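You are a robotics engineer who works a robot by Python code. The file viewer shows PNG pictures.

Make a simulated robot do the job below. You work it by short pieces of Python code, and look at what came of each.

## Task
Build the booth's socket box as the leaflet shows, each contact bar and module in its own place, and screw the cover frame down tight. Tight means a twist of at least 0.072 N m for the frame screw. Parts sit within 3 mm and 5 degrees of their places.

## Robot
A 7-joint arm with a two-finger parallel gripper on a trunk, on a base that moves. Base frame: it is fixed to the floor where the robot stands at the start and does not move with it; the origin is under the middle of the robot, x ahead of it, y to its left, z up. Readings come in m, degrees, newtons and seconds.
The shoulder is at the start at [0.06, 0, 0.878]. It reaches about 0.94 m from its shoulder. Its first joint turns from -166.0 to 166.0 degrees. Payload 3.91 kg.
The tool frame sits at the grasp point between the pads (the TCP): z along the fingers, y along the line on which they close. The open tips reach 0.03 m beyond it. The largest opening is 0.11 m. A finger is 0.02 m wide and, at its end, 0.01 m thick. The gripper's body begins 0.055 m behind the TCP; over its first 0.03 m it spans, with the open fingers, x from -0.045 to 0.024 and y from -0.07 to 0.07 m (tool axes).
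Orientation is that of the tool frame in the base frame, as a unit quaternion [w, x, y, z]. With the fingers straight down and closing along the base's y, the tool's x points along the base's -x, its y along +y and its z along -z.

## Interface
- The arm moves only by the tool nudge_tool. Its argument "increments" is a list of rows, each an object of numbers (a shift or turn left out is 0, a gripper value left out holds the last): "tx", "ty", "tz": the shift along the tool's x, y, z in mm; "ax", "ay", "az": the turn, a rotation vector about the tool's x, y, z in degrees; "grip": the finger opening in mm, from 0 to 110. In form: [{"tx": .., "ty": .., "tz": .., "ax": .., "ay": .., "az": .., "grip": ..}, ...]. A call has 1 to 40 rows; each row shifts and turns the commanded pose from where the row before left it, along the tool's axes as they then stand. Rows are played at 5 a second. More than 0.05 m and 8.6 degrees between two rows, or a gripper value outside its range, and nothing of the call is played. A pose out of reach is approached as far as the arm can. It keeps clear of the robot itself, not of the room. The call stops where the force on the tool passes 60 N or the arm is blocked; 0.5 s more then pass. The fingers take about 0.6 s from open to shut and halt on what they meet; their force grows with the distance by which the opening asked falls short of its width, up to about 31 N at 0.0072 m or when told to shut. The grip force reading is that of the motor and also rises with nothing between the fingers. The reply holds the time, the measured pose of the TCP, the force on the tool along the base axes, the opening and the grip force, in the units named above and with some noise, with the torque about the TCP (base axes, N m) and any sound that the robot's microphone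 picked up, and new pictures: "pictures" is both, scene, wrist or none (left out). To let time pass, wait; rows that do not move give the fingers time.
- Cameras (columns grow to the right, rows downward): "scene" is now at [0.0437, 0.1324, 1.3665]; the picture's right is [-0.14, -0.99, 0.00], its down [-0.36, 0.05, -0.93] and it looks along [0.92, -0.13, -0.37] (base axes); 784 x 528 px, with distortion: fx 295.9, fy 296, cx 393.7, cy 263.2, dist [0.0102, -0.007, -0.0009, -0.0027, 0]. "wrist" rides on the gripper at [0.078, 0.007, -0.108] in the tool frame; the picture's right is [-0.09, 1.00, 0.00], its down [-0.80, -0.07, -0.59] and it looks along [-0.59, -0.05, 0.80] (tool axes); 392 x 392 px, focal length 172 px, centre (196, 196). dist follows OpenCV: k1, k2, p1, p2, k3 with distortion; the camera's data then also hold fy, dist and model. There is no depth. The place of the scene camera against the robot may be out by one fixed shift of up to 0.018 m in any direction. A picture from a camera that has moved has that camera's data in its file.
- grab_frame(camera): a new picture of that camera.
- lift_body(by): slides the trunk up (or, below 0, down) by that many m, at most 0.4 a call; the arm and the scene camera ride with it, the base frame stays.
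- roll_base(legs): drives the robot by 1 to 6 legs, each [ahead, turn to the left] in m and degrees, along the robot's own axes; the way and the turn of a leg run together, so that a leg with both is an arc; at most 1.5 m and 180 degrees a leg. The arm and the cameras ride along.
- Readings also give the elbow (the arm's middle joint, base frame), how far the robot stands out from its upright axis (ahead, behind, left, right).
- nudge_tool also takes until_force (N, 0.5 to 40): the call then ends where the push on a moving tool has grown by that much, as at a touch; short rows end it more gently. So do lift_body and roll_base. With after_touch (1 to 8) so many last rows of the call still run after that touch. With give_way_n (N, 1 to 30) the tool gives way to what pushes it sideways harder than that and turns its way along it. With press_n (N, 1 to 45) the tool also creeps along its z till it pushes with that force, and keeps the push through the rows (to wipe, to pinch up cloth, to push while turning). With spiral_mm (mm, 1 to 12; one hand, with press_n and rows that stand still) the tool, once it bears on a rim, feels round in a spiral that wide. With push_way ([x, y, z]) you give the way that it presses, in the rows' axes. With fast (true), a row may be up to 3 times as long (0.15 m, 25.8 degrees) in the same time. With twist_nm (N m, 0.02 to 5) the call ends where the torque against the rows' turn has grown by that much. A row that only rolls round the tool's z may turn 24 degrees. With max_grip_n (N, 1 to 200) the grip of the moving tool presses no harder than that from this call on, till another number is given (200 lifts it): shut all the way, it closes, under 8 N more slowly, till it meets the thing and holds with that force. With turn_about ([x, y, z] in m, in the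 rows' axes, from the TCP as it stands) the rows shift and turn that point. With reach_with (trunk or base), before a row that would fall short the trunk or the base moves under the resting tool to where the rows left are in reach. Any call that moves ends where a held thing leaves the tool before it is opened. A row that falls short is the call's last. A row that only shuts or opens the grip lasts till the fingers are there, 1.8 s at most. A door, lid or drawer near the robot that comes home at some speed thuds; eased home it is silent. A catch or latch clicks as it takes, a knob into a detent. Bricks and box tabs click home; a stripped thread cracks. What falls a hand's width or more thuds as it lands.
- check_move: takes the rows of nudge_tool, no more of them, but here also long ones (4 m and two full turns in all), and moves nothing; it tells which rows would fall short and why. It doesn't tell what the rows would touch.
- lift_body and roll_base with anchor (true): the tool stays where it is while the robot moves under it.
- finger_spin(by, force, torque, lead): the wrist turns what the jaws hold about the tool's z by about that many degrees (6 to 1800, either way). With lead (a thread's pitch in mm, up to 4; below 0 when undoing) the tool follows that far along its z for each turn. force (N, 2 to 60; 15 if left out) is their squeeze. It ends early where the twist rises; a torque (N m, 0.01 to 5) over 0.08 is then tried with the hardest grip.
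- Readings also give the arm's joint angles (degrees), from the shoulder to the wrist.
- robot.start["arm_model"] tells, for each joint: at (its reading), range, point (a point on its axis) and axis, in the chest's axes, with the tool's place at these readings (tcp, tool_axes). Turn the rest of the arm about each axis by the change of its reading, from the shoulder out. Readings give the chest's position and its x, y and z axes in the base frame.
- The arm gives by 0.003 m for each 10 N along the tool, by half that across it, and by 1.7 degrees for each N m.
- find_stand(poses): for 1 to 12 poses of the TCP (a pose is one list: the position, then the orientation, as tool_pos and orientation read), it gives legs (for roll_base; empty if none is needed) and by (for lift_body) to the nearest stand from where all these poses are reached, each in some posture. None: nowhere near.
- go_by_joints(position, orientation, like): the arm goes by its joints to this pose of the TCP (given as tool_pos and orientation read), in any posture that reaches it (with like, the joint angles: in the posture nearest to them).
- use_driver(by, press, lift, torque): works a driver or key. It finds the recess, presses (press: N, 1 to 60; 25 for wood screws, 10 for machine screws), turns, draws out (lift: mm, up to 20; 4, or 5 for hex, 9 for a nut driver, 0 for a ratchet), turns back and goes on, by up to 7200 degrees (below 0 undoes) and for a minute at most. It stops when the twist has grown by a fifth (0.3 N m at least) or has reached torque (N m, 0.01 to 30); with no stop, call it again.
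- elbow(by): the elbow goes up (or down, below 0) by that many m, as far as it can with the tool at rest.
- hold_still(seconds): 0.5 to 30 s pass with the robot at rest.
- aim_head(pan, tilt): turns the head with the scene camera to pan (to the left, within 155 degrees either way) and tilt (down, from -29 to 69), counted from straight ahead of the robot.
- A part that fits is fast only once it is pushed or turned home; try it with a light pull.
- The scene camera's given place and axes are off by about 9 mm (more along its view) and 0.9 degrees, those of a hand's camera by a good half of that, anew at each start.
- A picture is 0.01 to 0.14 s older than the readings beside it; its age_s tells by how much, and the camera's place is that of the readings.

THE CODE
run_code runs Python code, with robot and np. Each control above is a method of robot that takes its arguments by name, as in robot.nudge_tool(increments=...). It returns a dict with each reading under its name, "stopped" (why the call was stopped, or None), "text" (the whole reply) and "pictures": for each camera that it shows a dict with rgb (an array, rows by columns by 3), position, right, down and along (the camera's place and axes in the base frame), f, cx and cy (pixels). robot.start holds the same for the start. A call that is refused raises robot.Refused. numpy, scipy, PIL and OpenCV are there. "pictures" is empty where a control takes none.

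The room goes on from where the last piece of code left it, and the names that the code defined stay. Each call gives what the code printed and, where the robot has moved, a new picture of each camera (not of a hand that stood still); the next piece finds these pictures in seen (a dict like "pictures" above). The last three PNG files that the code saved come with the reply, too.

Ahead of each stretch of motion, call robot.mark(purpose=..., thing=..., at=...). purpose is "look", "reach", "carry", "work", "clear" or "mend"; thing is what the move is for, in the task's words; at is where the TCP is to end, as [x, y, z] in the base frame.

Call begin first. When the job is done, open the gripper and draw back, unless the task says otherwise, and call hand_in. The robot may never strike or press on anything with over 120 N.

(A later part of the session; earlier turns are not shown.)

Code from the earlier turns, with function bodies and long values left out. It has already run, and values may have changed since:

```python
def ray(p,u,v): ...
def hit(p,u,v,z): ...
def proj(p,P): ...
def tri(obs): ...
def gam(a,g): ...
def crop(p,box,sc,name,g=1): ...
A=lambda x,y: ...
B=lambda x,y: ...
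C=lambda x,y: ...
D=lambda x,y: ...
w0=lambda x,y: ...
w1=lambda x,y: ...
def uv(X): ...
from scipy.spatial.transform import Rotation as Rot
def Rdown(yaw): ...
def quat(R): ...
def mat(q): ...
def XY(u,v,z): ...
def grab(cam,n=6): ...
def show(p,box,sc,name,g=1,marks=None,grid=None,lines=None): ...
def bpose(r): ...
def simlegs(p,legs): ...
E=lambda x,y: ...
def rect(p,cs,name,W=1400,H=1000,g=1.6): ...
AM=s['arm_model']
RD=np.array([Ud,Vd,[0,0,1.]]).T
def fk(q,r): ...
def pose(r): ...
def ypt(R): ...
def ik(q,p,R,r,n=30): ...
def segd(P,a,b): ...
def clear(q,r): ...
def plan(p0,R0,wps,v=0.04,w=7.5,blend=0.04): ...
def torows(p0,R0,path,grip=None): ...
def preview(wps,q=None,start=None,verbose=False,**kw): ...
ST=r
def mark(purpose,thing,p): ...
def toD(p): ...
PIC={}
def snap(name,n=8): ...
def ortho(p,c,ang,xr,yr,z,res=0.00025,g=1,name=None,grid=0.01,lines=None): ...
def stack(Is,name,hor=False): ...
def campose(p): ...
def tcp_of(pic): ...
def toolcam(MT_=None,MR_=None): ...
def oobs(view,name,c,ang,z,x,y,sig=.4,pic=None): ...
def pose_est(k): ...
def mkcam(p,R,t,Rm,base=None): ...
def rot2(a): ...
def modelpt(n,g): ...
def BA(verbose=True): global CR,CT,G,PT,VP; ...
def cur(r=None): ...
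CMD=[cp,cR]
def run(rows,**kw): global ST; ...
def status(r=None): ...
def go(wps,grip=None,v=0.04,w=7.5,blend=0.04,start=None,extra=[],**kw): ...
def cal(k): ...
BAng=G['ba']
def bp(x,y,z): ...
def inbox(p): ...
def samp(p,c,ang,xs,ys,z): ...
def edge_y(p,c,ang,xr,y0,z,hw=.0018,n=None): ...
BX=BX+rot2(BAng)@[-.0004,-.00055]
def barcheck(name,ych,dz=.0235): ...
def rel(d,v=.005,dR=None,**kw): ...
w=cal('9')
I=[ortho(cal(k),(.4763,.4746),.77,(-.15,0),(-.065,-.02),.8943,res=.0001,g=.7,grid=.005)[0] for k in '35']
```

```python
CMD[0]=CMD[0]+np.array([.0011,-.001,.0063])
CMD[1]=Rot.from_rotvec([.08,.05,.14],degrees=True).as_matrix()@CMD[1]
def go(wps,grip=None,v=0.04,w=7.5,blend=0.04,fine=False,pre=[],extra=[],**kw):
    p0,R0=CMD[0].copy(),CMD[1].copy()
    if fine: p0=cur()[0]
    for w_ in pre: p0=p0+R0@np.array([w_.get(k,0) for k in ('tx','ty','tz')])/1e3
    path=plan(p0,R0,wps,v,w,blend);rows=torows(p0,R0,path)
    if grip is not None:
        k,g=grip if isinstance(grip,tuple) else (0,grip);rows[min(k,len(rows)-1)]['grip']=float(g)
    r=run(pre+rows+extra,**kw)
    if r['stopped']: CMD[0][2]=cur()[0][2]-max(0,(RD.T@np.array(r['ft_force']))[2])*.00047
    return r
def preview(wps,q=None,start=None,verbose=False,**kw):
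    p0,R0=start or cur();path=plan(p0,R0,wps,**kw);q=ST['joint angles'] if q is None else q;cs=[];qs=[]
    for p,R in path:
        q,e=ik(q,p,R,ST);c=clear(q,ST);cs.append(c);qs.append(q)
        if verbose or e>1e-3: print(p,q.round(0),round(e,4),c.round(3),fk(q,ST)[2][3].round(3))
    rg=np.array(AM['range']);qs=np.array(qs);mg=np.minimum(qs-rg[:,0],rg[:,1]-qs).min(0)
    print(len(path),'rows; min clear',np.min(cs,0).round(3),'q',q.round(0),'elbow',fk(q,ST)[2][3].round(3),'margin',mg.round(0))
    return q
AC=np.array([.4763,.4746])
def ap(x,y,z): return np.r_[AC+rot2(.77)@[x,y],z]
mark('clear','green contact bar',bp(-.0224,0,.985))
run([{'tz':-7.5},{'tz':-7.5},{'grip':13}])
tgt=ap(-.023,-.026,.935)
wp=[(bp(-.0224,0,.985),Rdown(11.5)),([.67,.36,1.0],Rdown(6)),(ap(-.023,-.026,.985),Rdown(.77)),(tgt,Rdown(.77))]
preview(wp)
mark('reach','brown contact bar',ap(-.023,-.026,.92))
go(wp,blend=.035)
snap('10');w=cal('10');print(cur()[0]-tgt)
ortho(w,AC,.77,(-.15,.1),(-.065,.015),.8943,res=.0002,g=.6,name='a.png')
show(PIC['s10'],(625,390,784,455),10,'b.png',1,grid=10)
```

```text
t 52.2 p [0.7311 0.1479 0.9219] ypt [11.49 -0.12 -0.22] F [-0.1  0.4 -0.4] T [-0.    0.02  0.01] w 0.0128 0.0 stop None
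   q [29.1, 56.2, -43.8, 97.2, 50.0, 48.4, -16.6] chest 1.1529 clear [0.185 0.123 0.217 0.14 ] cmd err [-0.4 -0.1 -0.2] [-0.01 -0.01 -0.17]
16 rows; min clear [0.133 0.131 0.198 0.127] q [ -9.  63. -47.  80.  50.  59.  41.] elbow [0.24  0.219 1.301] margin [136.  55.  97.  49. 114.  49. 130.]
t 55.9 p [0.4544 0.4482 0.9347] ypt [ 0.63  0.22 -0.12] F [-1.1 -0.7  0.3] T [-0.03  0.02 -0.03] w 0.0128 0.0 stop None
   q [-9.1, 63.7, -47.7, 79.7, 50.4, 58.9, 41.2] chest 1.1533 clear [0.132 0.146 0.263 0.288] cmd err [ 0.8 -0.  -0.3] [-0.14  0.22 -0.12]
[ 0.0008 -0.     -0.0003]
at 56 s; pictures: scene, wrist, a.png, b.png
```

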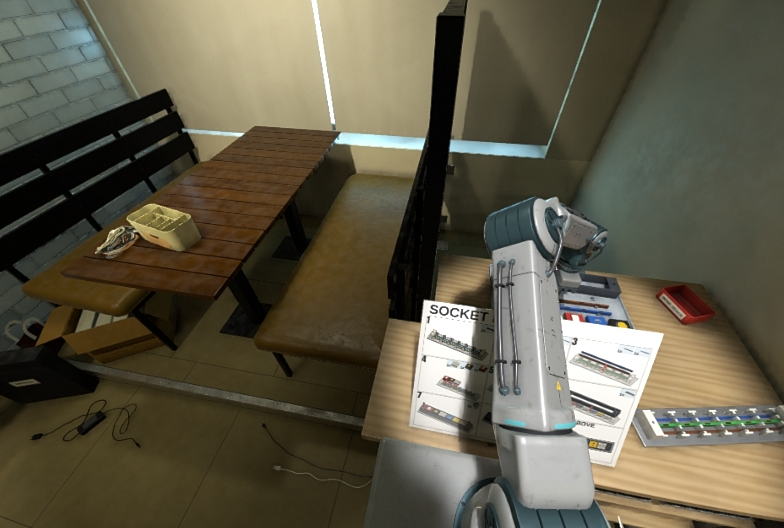

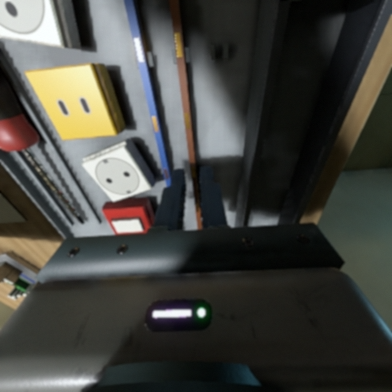

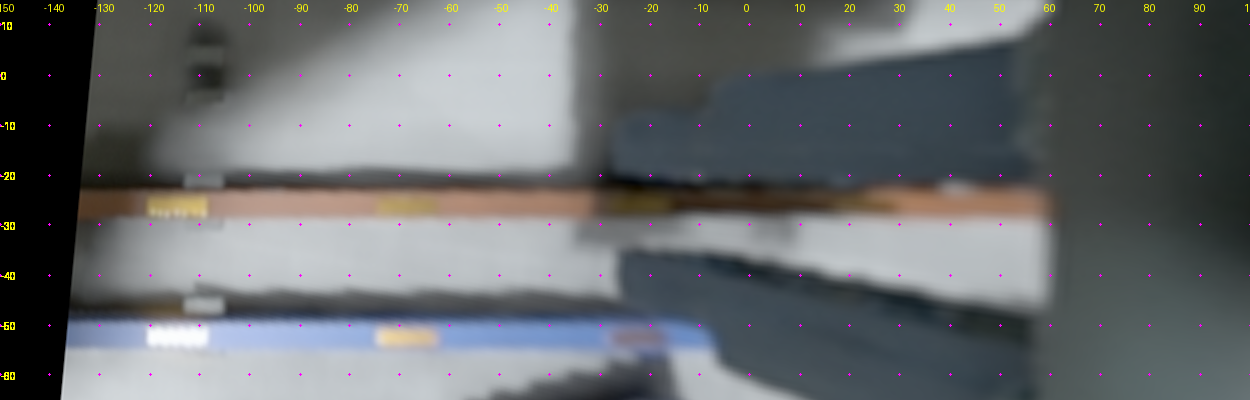

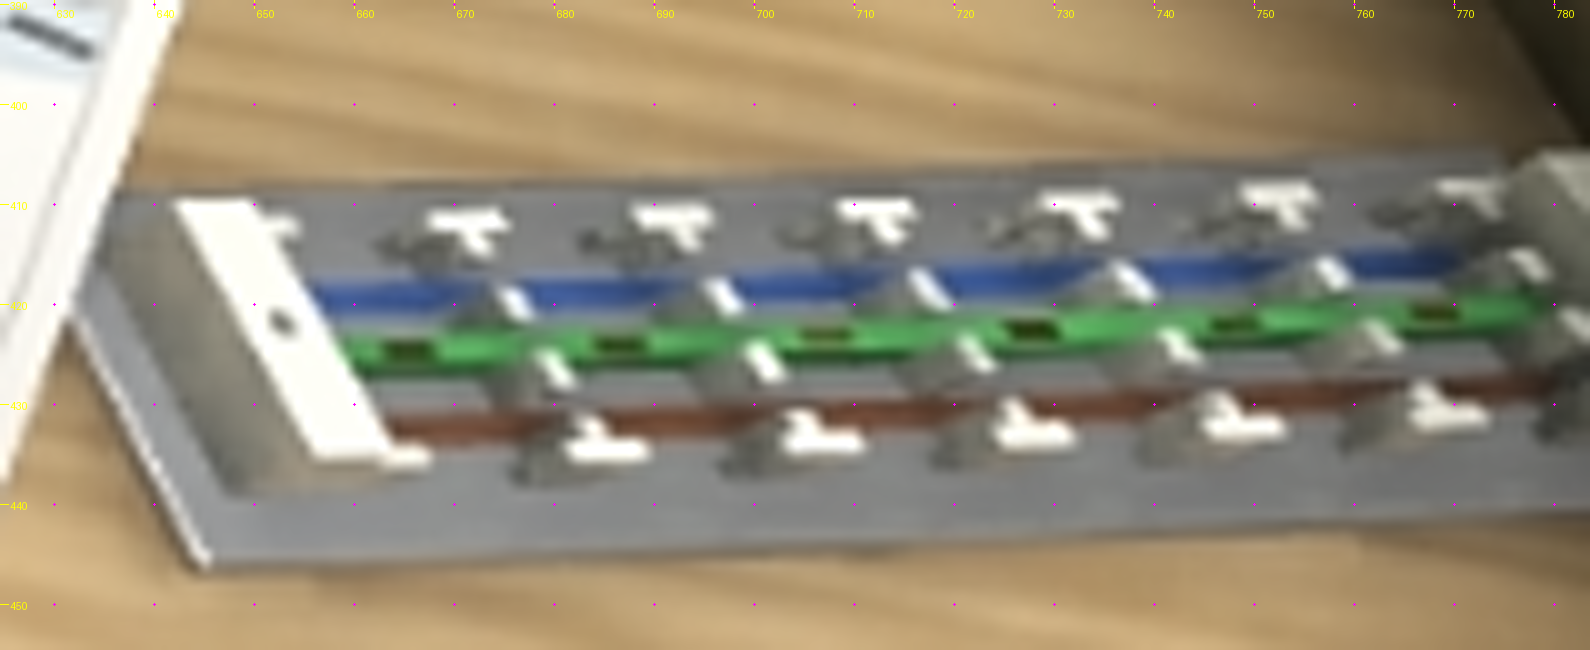

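```python
go([(ap(-.0235,-.026,.9198),Rdown(.85))],v=.008,extra=[{'grip':0}])
p=cur()[0];gx=(rot2(-.77)@(p[:2]-AC))[0];dz=p[2]-.8943;print('grip x',gx,'dz',dz)
assert .003<ST['gripper_width']<.006
ych=-.0132
wp=[([p[0],p[1],.98],Rdown(.85)),([.69,.38,.995],Rdown(6)),(bp(gx,ych-.0004,.99),Rdown(11.5)),(bp(gx,ych-.0004,.958),Rdown(11.5))]
mark('carry','brown contact bar',bp(gx,ych,.93))
go(wp,v=.03,blend=.03)
barcheck('11',ych,dz)
```

```text
t 57.4 p [0.454  0.449  0.9192] ypt [ 0.65  0.18 -0.06] F [ 0.3 -0.  -0.4] T [-0.04 -0.    0.01] w 0.0038 31.3 stop None
   q [-8.7, 64.9, -46.7, 79.5, 51.0, 57.6, 41.0] chest 1.1533 clear [0.125 0.14  0.264 0.294] cmd err [ 0.8  0.7 -0.6] [-0.2   0.18 -0.06]
grip x -0.022642248482711534 dz 0.02494437835154728
t 62.3 p [0.7337 0.134  0.9569] ypt [11.26  0.37 -0.25] F [-0.4  1.   0.4] T [-0.04 -0.    0.04] w 0.0038 30.6 stop None
   q [28.4, 52.4, -46.6, 98.8, 47.7, 50.4, -16.7] chest 1.153 clear [0.204 0.147 0.218 0.14 ] cmd err [-0.3 -1.  -1.1] [-0.24  0.37 -0.25]
tcp [-0.0232 -0.0145  0.9569]
flange [24.9333 25.1562] [-23.9517 -23.9283] [0.4908 0.6139]
bar [-11.6409 -11.6688 -11.5878] [-16.4597 -16.5158 -16.9068] [-14.0503 -14.0923 -14.2473]
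at 62 s; pictures: scene, wrist, a.png
```

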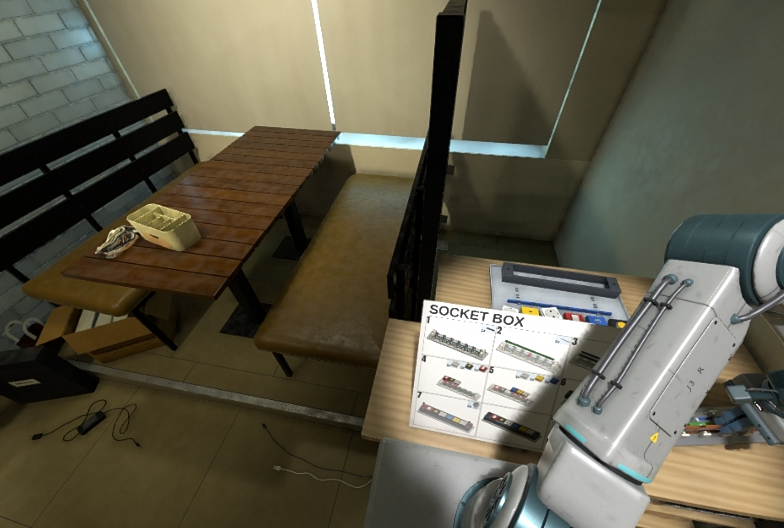

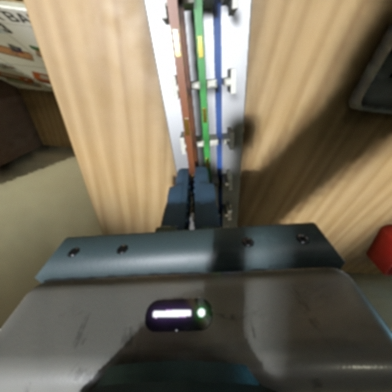

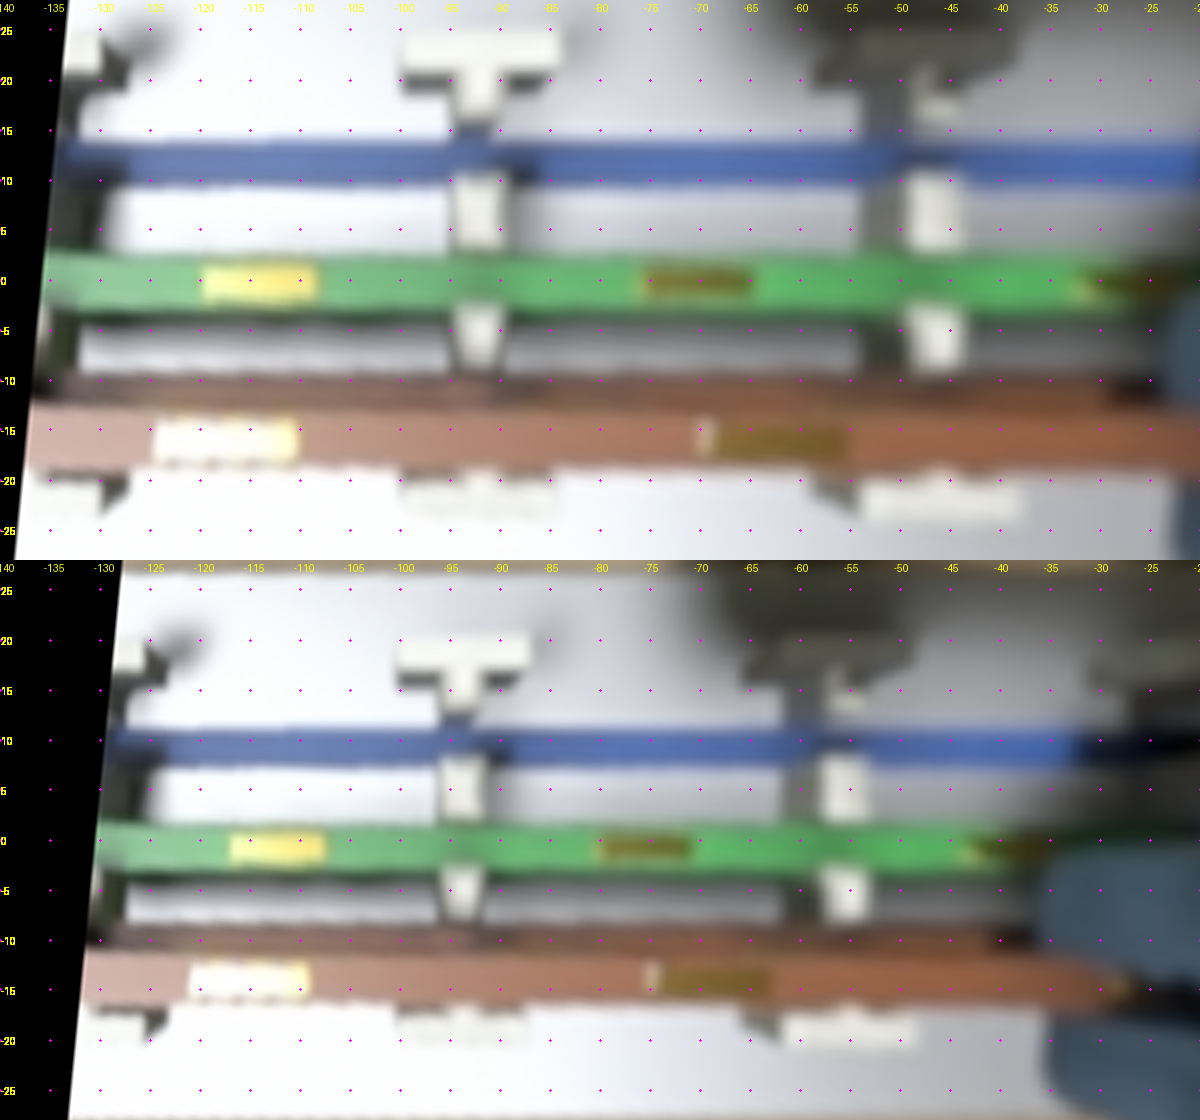

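```python
def relb(dx,dy,dz_,dyaw=0,v=.005,**kw):
    d=np.r_[rot2(BAng)@[dx,dy],dz_]/1e3
    return go([(CMD[0]+d,Rot.from_euler('z',dyaw,degrees=True).as_matrix()@CMD[1])],v=v,**kw)
relb(.2,1.4,-11.5,.24,until_force=5)
barcheck('12',ych,dz)
```

```text
t 63.6 p [0.7338 0.1353 0.9462] ypt [11.73  0.14  0.22] F [ 0.5 -0.4 -0.3] T [0.03 0.03 0.04] w 0.0038 30.9 stop None
   q [29.3, 53.2, -45.2, 98.8, 48.6, 49.4, -17.8] chest 1.153 clear [0.2   0.142 0.218 0.14 ] cmd err [-0.2 -1.1 -0.3] [-0.01  0.14  0.22]
tcp [-0.0228 -0.0132  0.9462]
flange [24.7876 25.0161] [-24.342 -24.278] [0.2228 0.369 ]
bar [-10.3185 -10.2682 -10.2887] [-15.5357 -15.4857 -15.9252] [-12.9271 -12.877  -13.1069]
at 64 s; pictures: scene, wrist, a.png
```

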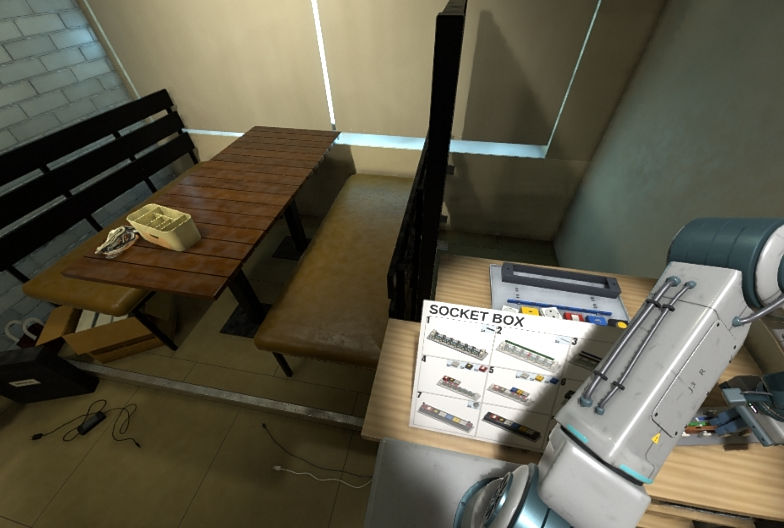

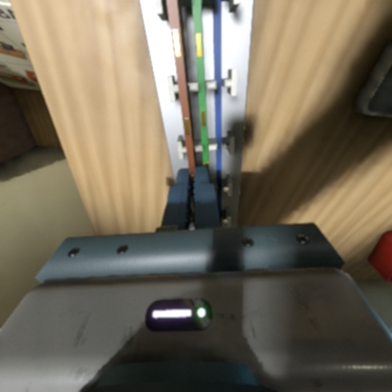

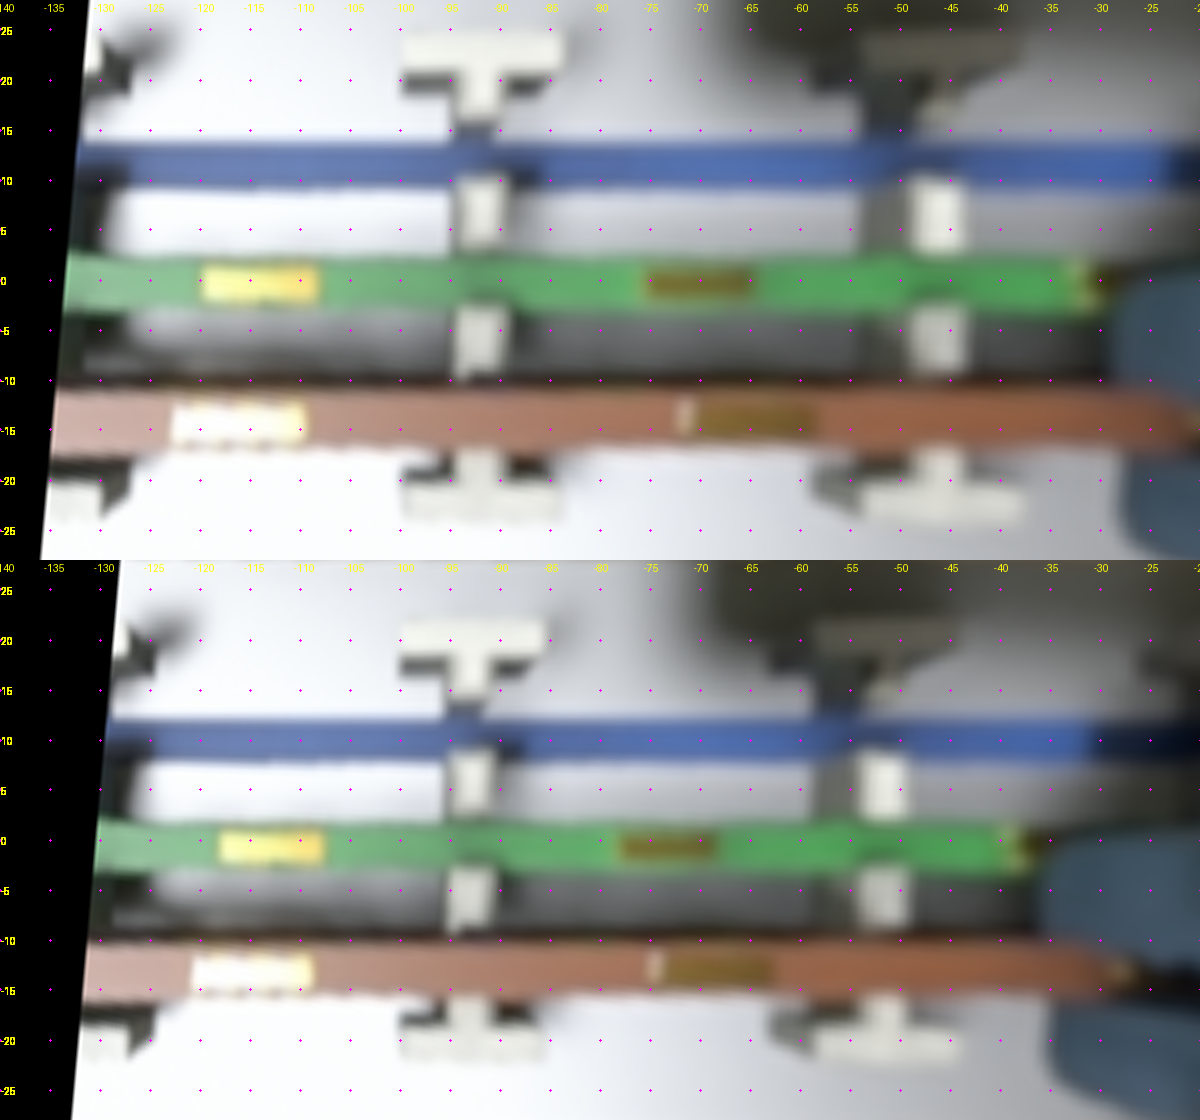

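```python
relb(0,0,-16.5,0,v=.003,until_force=5)
barcheck('13',ych,dz)
```

```text
t 65.4 p [0.7328 0.1361 0.9312] ypt [11.63 -0.17  0.12] F [-0.9 -0.8  3.7] T [0.07 0.04 0.  ] w 0.0038 31.0 stop None
   q [30.1, 54.7, -43.9, 98.4, 49.5, 48.4, -18.1] chest 1.153 clear [0.194 0.134 0.218 0.14 ] cmd err [-1.1 -0.3  1.2] [-0.11 -0.17  0.12]
tcp [-0.0236 -0.0123  0.9312]
flange [25.0491 24.7492] [-24.1064 -24.231 ] [0.4714 0.2591]
bar [-9.6248 -9.5936 -9.7424] [-14.4798 -14.226  -14.4212] [-12.0523 -11.9098 -12.0818]
at 65 s; pictures: scene, wrist, a.png
```

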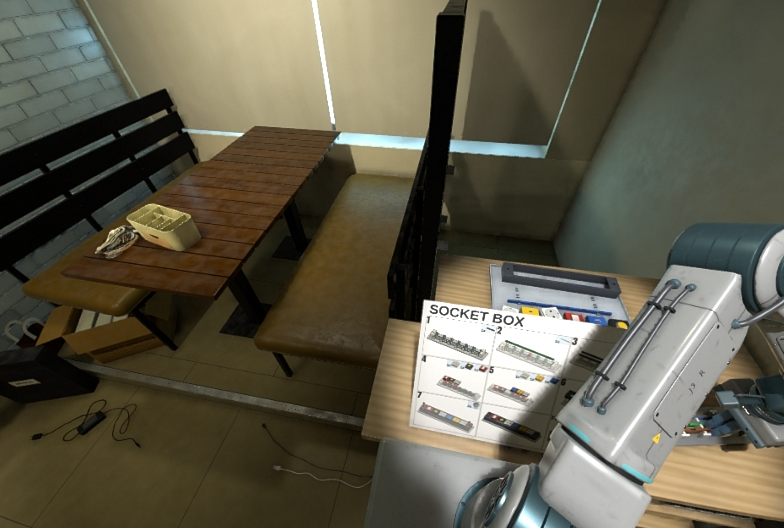

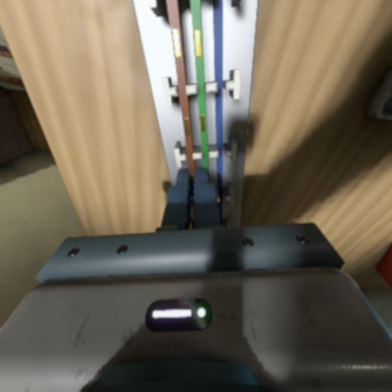

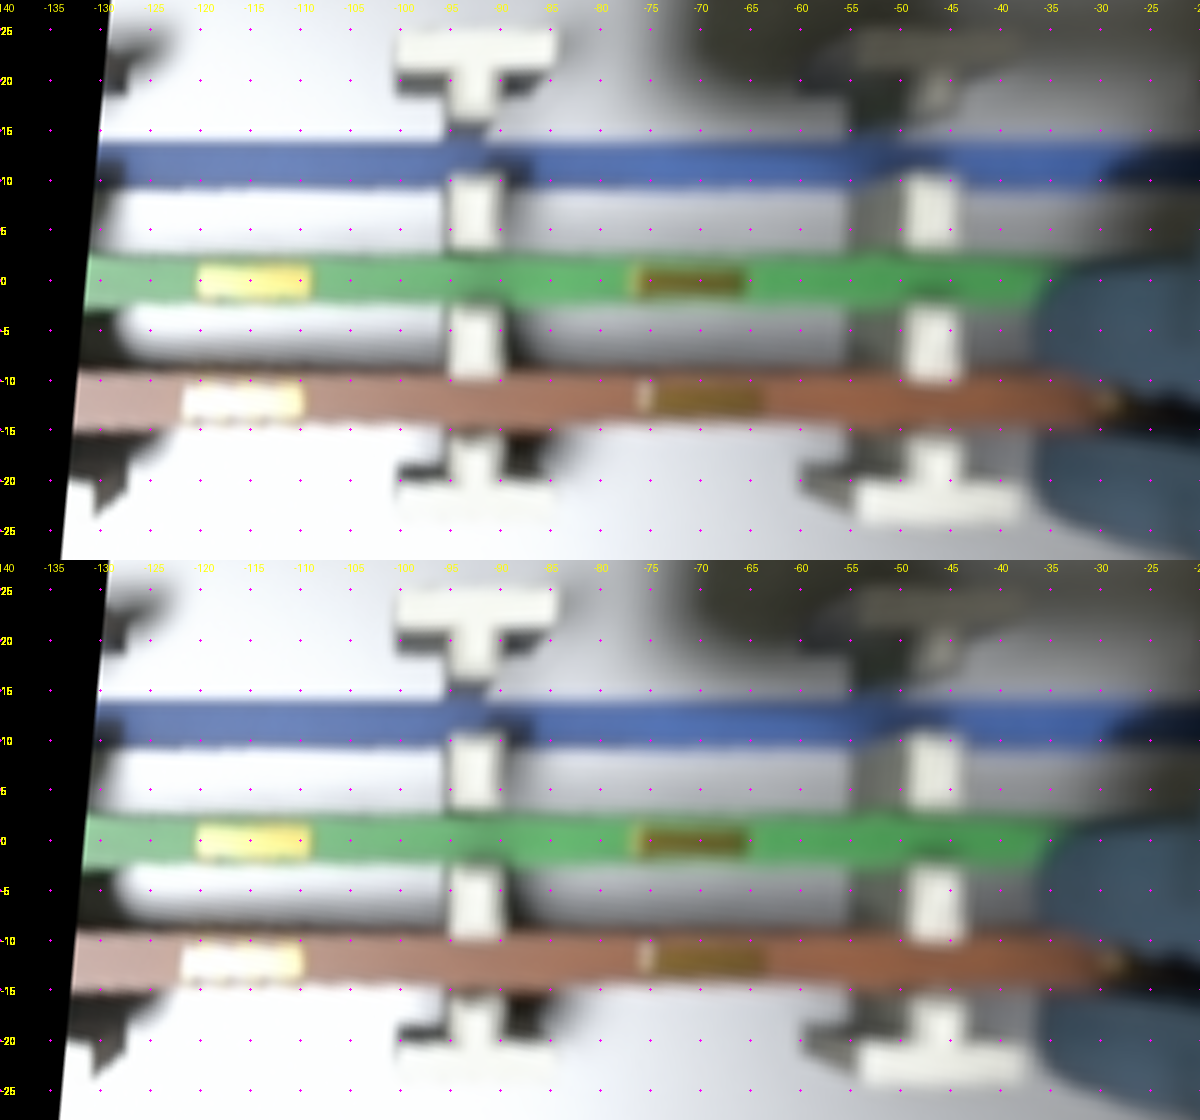

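```python
mark('clear','brown contact bar',bp(gx,ych,.985))
run([{'tz':-1.5},{'grip':12},{}])
snap('14');w=cal('14')
ortho(w,BX,BAng,(-.14,.02),(-.028,.028),.9,res=.0001,g=.8,grid=.005,name='a.png');
```

```text
t 66.2 p [0.7335 0.136  0.9314] ypt [11.57 -0.08  0.02] F [-1.2 -0.8  3.8] T [ 0.04  0.   -0.01] w 0.012 0.4 stop None
   q [30.0, 54.7, -44.0, 98.3, 49.4, 48.4, -17.9] chest 1.1529 clear [0.194 0.134 0.218 0.14 ] cmd err [-0.4 -0.4 -0.1] [-0.16 -0.08  0.02]
    {'mean force': [-0.49, -0.13, 0.88]}
at 66 s; pictures: scene, wrist, a.png
```

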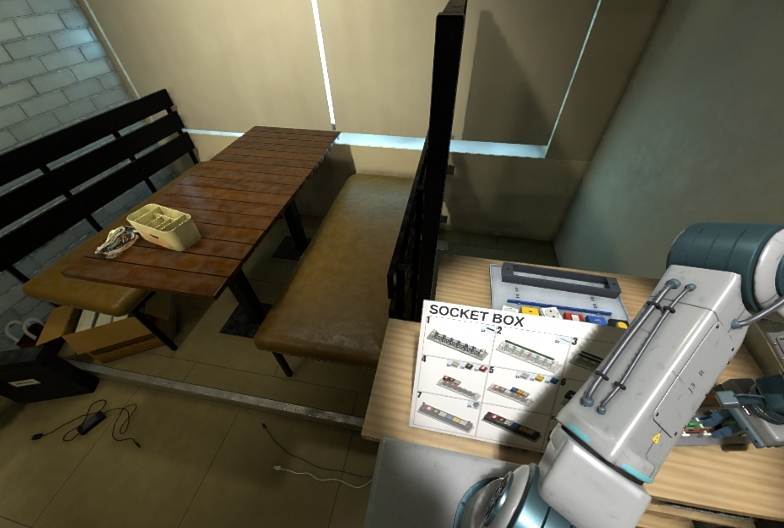

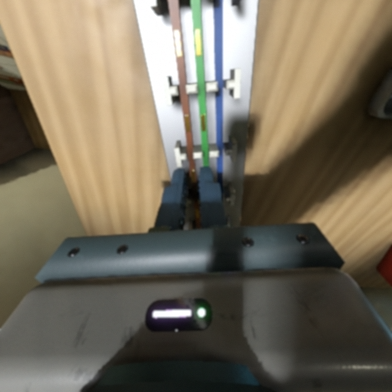

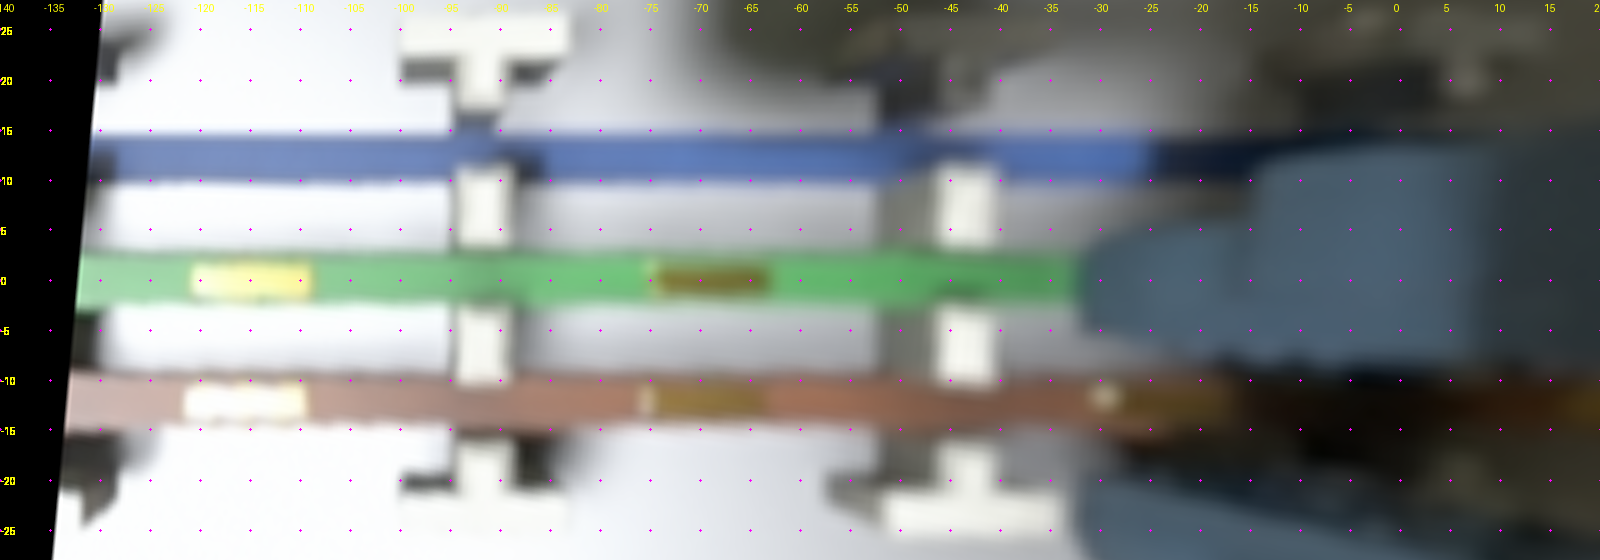

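```python
tgt=ap(.0225,-.052,.945)
wp=[(bp(gx,ych,.985),Rdown(11.6)),([.67,.35,.995],Rdown(6)),(ap(.0225,-.052,.985),Rdown(.85)),(tgt,Rdown(.85))]
preview(wp)
mark('reach','blue contact bar',ap(.023,-.052,.92))
go(wp,blend=.035)
snap('15');w=cal('15');print(cur()[0]-tgt)
ortho(w,AC,.77,(-.11,.14),(-.11,-.02),.8943,res=.0002,g=.6,name='a.png')
show(PIC['s15'],(625,390,784,455),10,'b.png',1,grid=10)
```

```text
15 rows; min clear [0.141 0.133 0.196 0.126] q [ -5.  62. -48.  82.  50.  59.  36.] elbow [0.266 0.215 1.312] margin [135.  56.  97.  49. 114.  51. 136.]
t 69.5 p [0.5005 0.4235 0.9441] ypt [ 0.98  0.14 -0.04] F [ 1.5 -0.1  0.2] T [ 0.03  0.01 -0.01] w 0.012 0.0 stop None
   q [-5.2, 61.9, -48.2, 82.1, 50.0, 58.7, 35.3] chest 1.1531 clear [0.14  0.149 0.238 0.26 ] cmd err [ 1.   0.6 -0.9] [ 0.13  0.14 -0.04]
[ 0.001   0.0006 -0.0009]
at 70 s; pictures: scene, wrist, a.png, b.png
```

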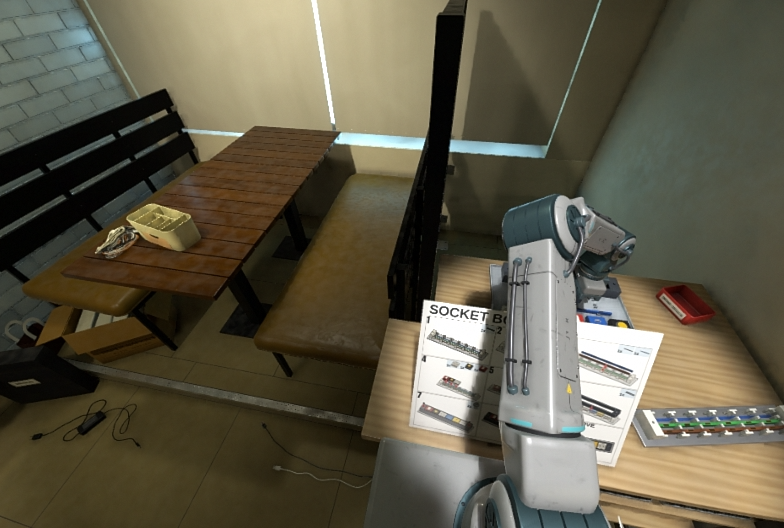

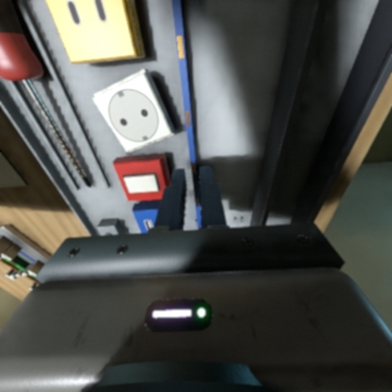

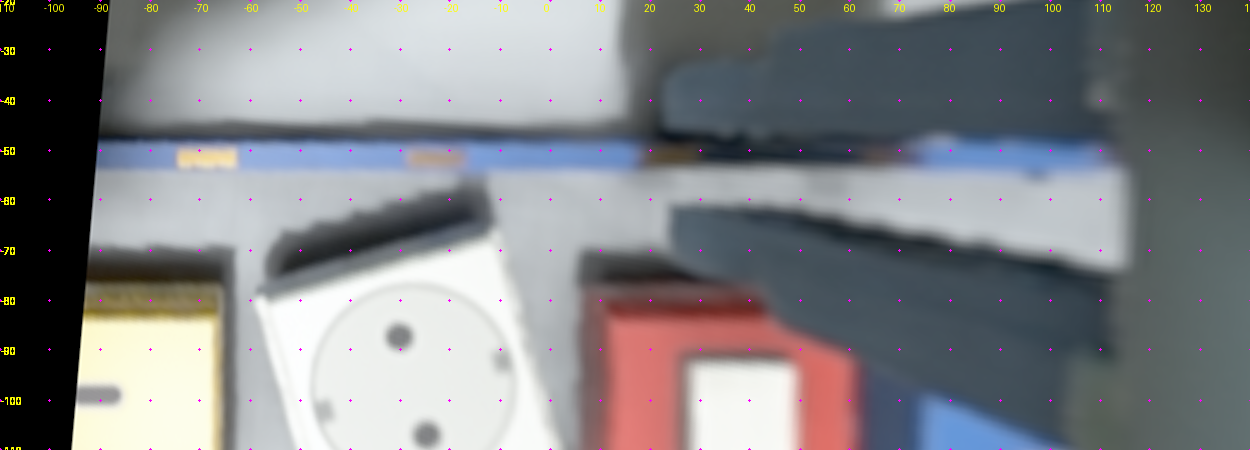

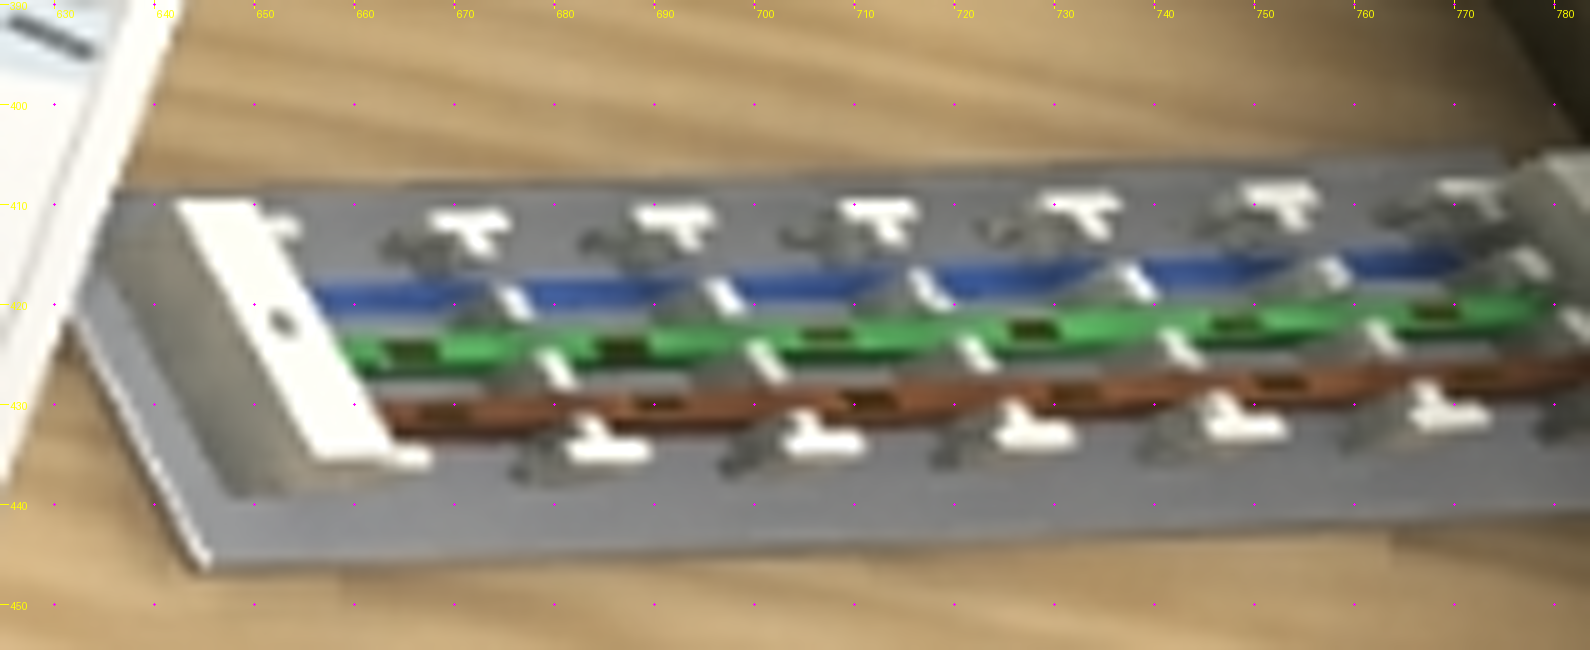

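```python
go([(ap(.0222,-.0522,.9205),Rdown(.8))],v=.01,extra=[{'grip':0}])
p=cur()[0];gx=(rot2(-.77)@(p[:2]-AC))[0];dz=p[2]-.8943;print('grip x',gx,'dz',dz)
assert .003<ST['gripper_width']<.006
ych=.0132
wp=[([p[0],p[1],.98],Rdown(.8)),([.73,.37,.995],Rdown(6)),(bp(gx+.0005,ych+.0006,.99),Rdown(11.7)),(bp(gx+.0005,ych+.0006,.957),Rdown(11.7))]
preview(wp)
mark('carry','blue contact bar',bp(gx,ych,.932))
go(wp,v=.03,blend=.03)
def barcheck(name,ych,dz=.0235,o=.046):
    snap(name);w=cal(name);p=cur()[0];zb=p[2]-dz;print('tcp',inbox(p))
    xr=np.array([(-.093,-.091),(-.047,-.045)])+o
    a=edge_y(w,BX,BAng,xr,.0245,.907,hw=.002);b=edge_y(w,BX,BAng,xr,-.0245,.907,hw=.002);print('flange',a,b,(a+b)/2)
    xr3=np.array([(-.108,-.098),(-.088,-.078),(-.06,-.052)])+o
    a=edge_y(w,BX,BAng,xr3,ych+.0023,zb,hw=.002);b=edge_y(w,BX,BAng,xr3,ych-.0023,zb,hw=.002);print('bar',a,b,(a+b)/2)
    stack([ortho(w,BX,BAng,(-.14+o,-.02+o),(-.028,.028),z,res=.0001,g=.9,grid=.005)[0] for z in (.907,zb)],'a.png')
barcheck('16',ych,dz)
```

```text
t 71.3 p [0.4994 0.4226 0.9198] ypt [ 0.55  0.06 -0.05] F [0.9 0.2 0.5] T [-0.01 -0.04  0.01] w 0.0036 31.5 stop None
   q [-4.5, 63.8, -46.6, 82.1, 51.2, 56.6, 35.1] chest 1.1531 clear [0.13  0.139 0.238 0.27 ] cmd err [ 0.2 -0.1 -0.7] [-0.26  0.06 -0.05]
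grip x 0.022445282722235307 dz 0.025521476723398218
16 rows; min clear [0.128 0.125 0.228 0.176] q [ 31.  58. -46.  86.  47.  57. -12.] elbow [0.466 0.143 1.332] margin [133.  52.  97.  58. 114.  44. 136.]
t 75.8 p [0.7724 0.1704 0.9567] ypt [11.41 -0.06 -0.37] F [ 0.4  0.6 -0.1] T [ 0.02 -0.03  0.  ] w 0.0036 30.8 stop None
   q [31.0, 58.0, -46.3, 86.0, 46.7, 56.9, -11.2] chest 1.1528 clear [0.179 0.141 0.257 0.18 ] cmd err [-0.8 -0.6 -0.4] [-0.29 -0.06 -0.37]
tcp [0.0221 0.0134 0.9567]
flange [24.6333 24.7559] [-24.6087 -24.3183] [0.0123 0.2188]
bar [16.3522 16.3633 16.6935] [11.076  10.7493 11.1005] [13.7141 13.5563 13.897 ]
at 76 s; pictures: scene, wrist, a.png
```

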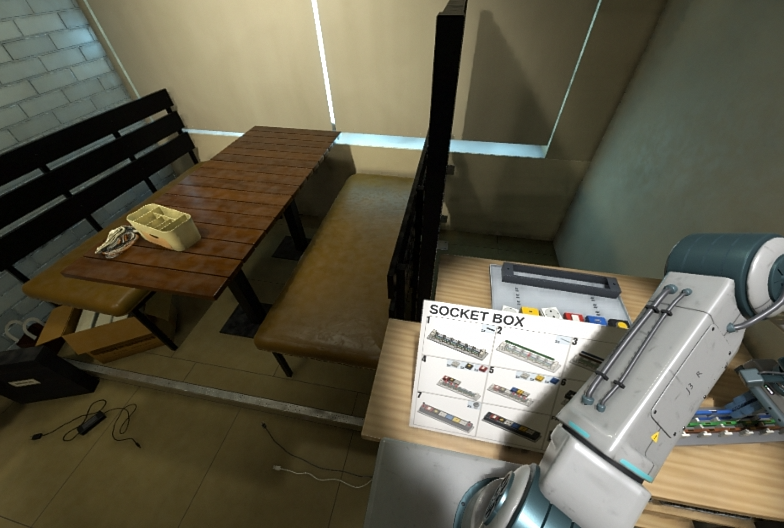

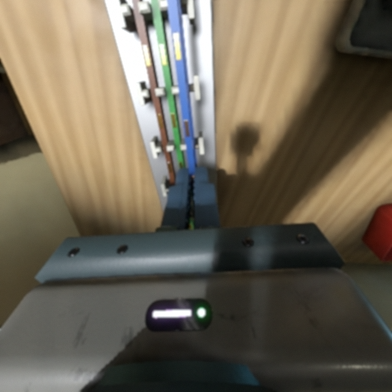

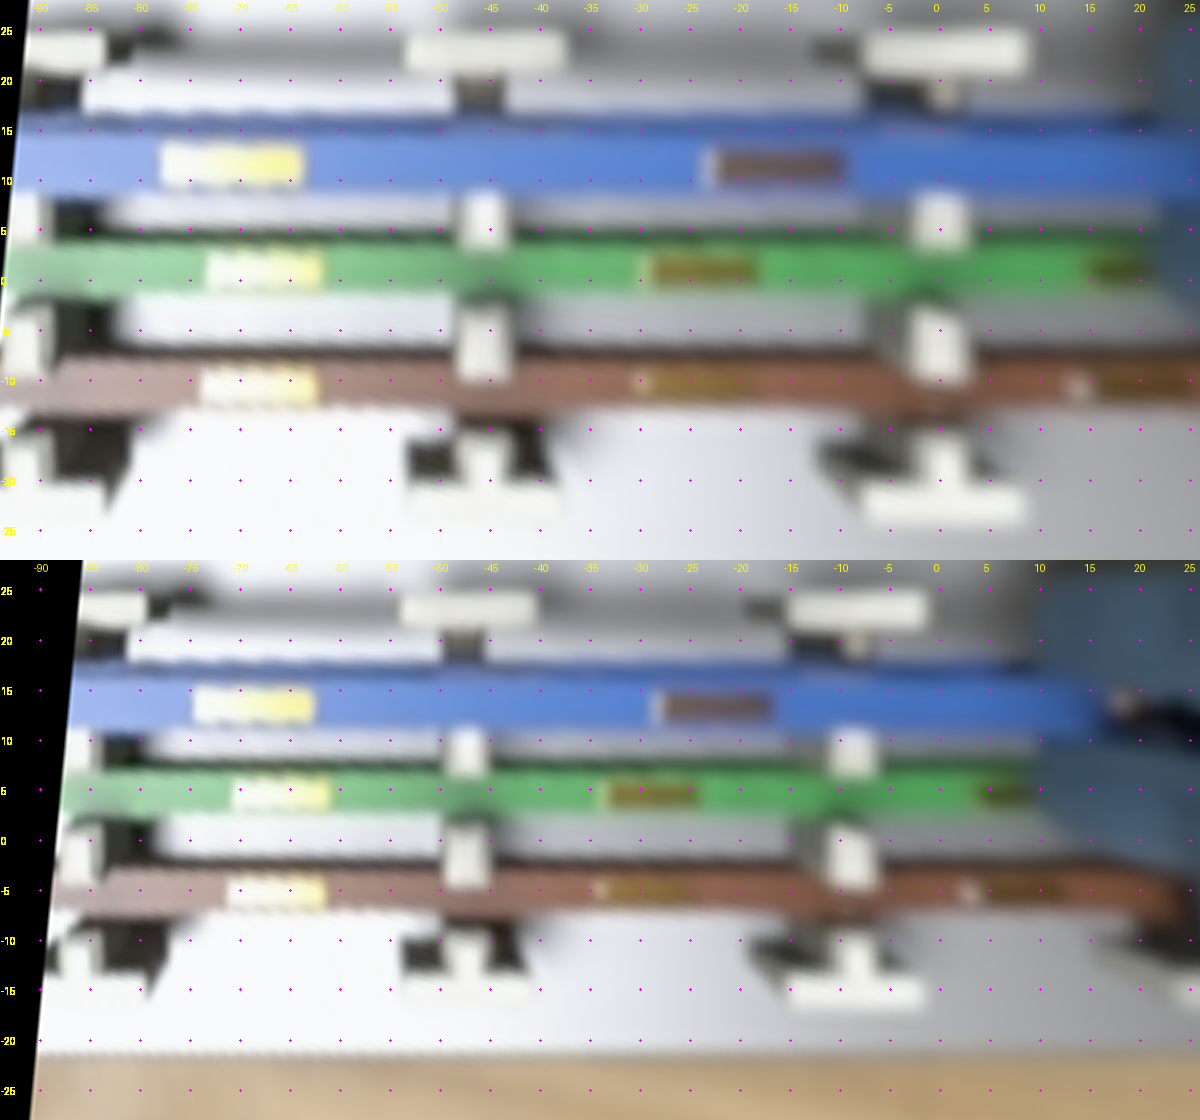

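```python
relb(0,-.4,-11,0.0,until_force=5)
barcheck('17',ych,dz)
y=inbox(cur()[0])[1]
if abs(y-.013)<.0006 and not ST['stopped']:
    relb(0,0,-(CMD[0][2]-.9322)*1e3,0,v=.003,until_force=5)
    barcheck('18',ych,dz)
```

```text
t 77.1 p [0.7722 0.1712 0.9449] ypt [11.4  -0.09 -0.36] F [-0.4  0.2 -0.4] T [ 0.03 -0.    0.02] w 0.0036 31.0 stop None
   q [31.4, 59.0, -45.5, 85.9, 47.3, 55.9, -11.4] chest 1.1528 clear [0.174 0.135 0.257 0.181] cmd err [-1.   0.5 -1.1] [-0.31 -0.09 -0.36]
tcp [0.022  0.0141 0.9449]
flange [24.6427 24.8588] [-24.4458 -24.5507] [0.0984 0.154 ]
bar [16.7917 16.8521 16.8403] [11.9541 11.9109 11.4951] [14.3729 14.3815 14.1677]
at 77 s; pictures: scene, wrist, a.png
```

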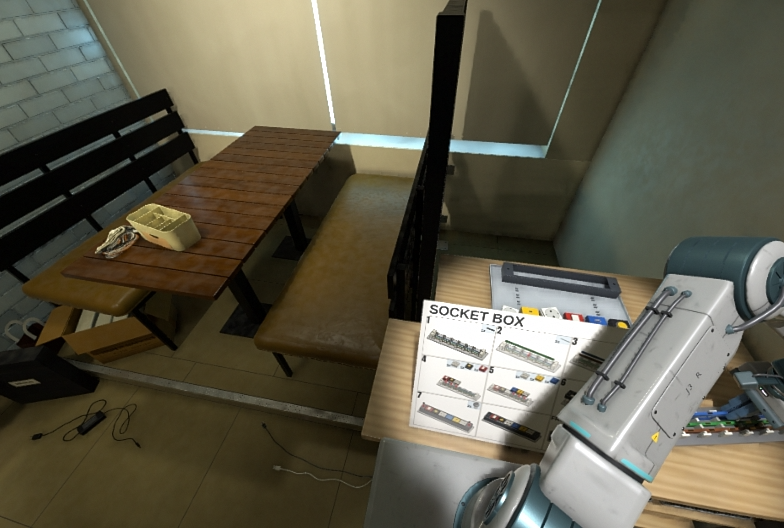

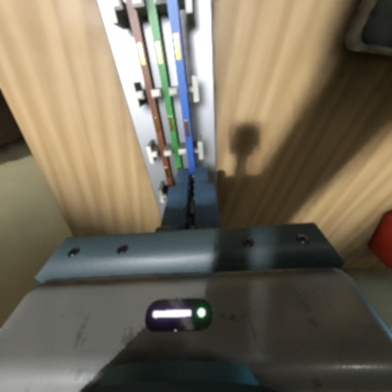

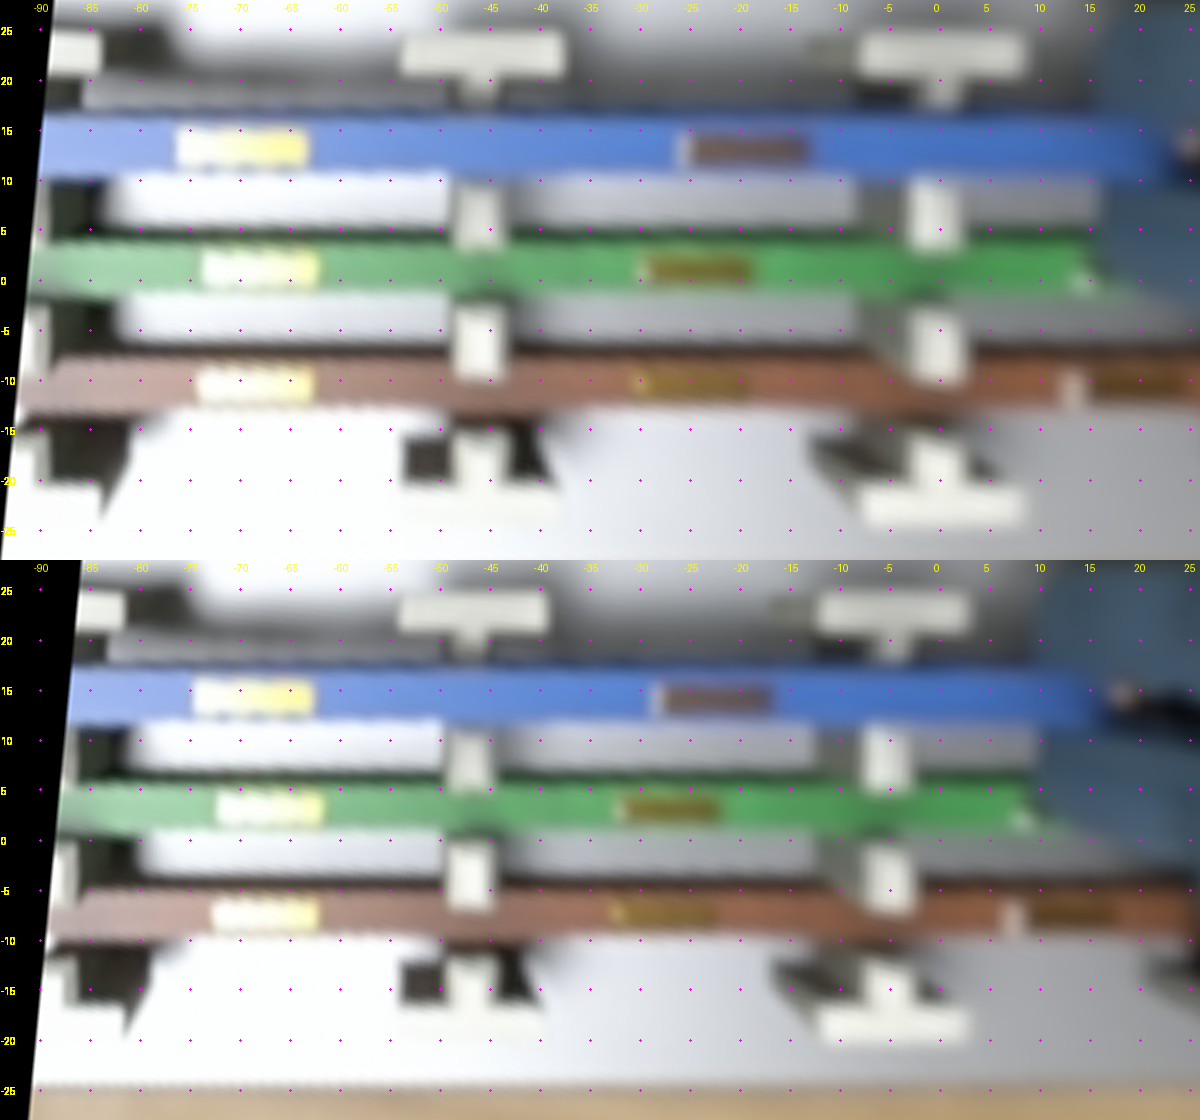

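```python
relb(0,-1.0,-1.0,0.08,until_force=5)
barcheck('18',ych,dz)
y=inbox(cur()[0])[1]
if abs(y-.0131)<.0006 and not ST['stopped']:
    relb(0,0,-(CMD[0][2]-.9328)*1e3,0,v=.003,until_force=5)
    barcheck('19',ych,dz)
```

```text
t 77.5 p [0.7725 0.1704 0.9455] ypt [11.39 -0.03 -0.33] F [-0.  -0.1 -1.4] T [-0.01  0.    0.01] w 0.0036 31.2 stop None
   q [31.5, 59.0, -45.5, 85.9, 47.3, 55.9, -11.5] chest 1.1528 clear [0.174 0.135 0.258 0.181] cmd err [-1.   0.7  0.5] [-0.39 -0.03 -0.33]
tcp [0.0222 0.0133 0.9455]
flange [24.7136 25.0367] [-24.8396 -24.5376] [-0.063   0.2496]
bar [16.2559 16.3108 16.2637] [11.144  11.1049 10.7545] [13.7    13.7079 13.5091]
t 79.1 p [0.7723 0.1706 0.9329] ypt [11.56 -0.04 -0.21] F [-0.2  0.6 -0.7] T [-0.03 -0.03 -0.01] w 0.0036 30.8 stop None
   q [32.0, 59.8, -44.6, 86.1, 48.0, 54.6, -12.1] chest 1.1528 clear [0.17  0.13  0.257 0.182] cmd err [-1.1  0.9  0.1] [-0.22 -0.04 -0.21]
tcp [0.0221 0.0135 0.9329]
flange [25.4333 25.6405] [-24.0292 -23.8374] [0.702  0.9015]
bar [16.2765 16.3082 16.2229] [11.1237 11.156  10.967 ] [13.7001 13.7321 13.5949]
at 79 s; pictures: scene, wrist, a.png
```

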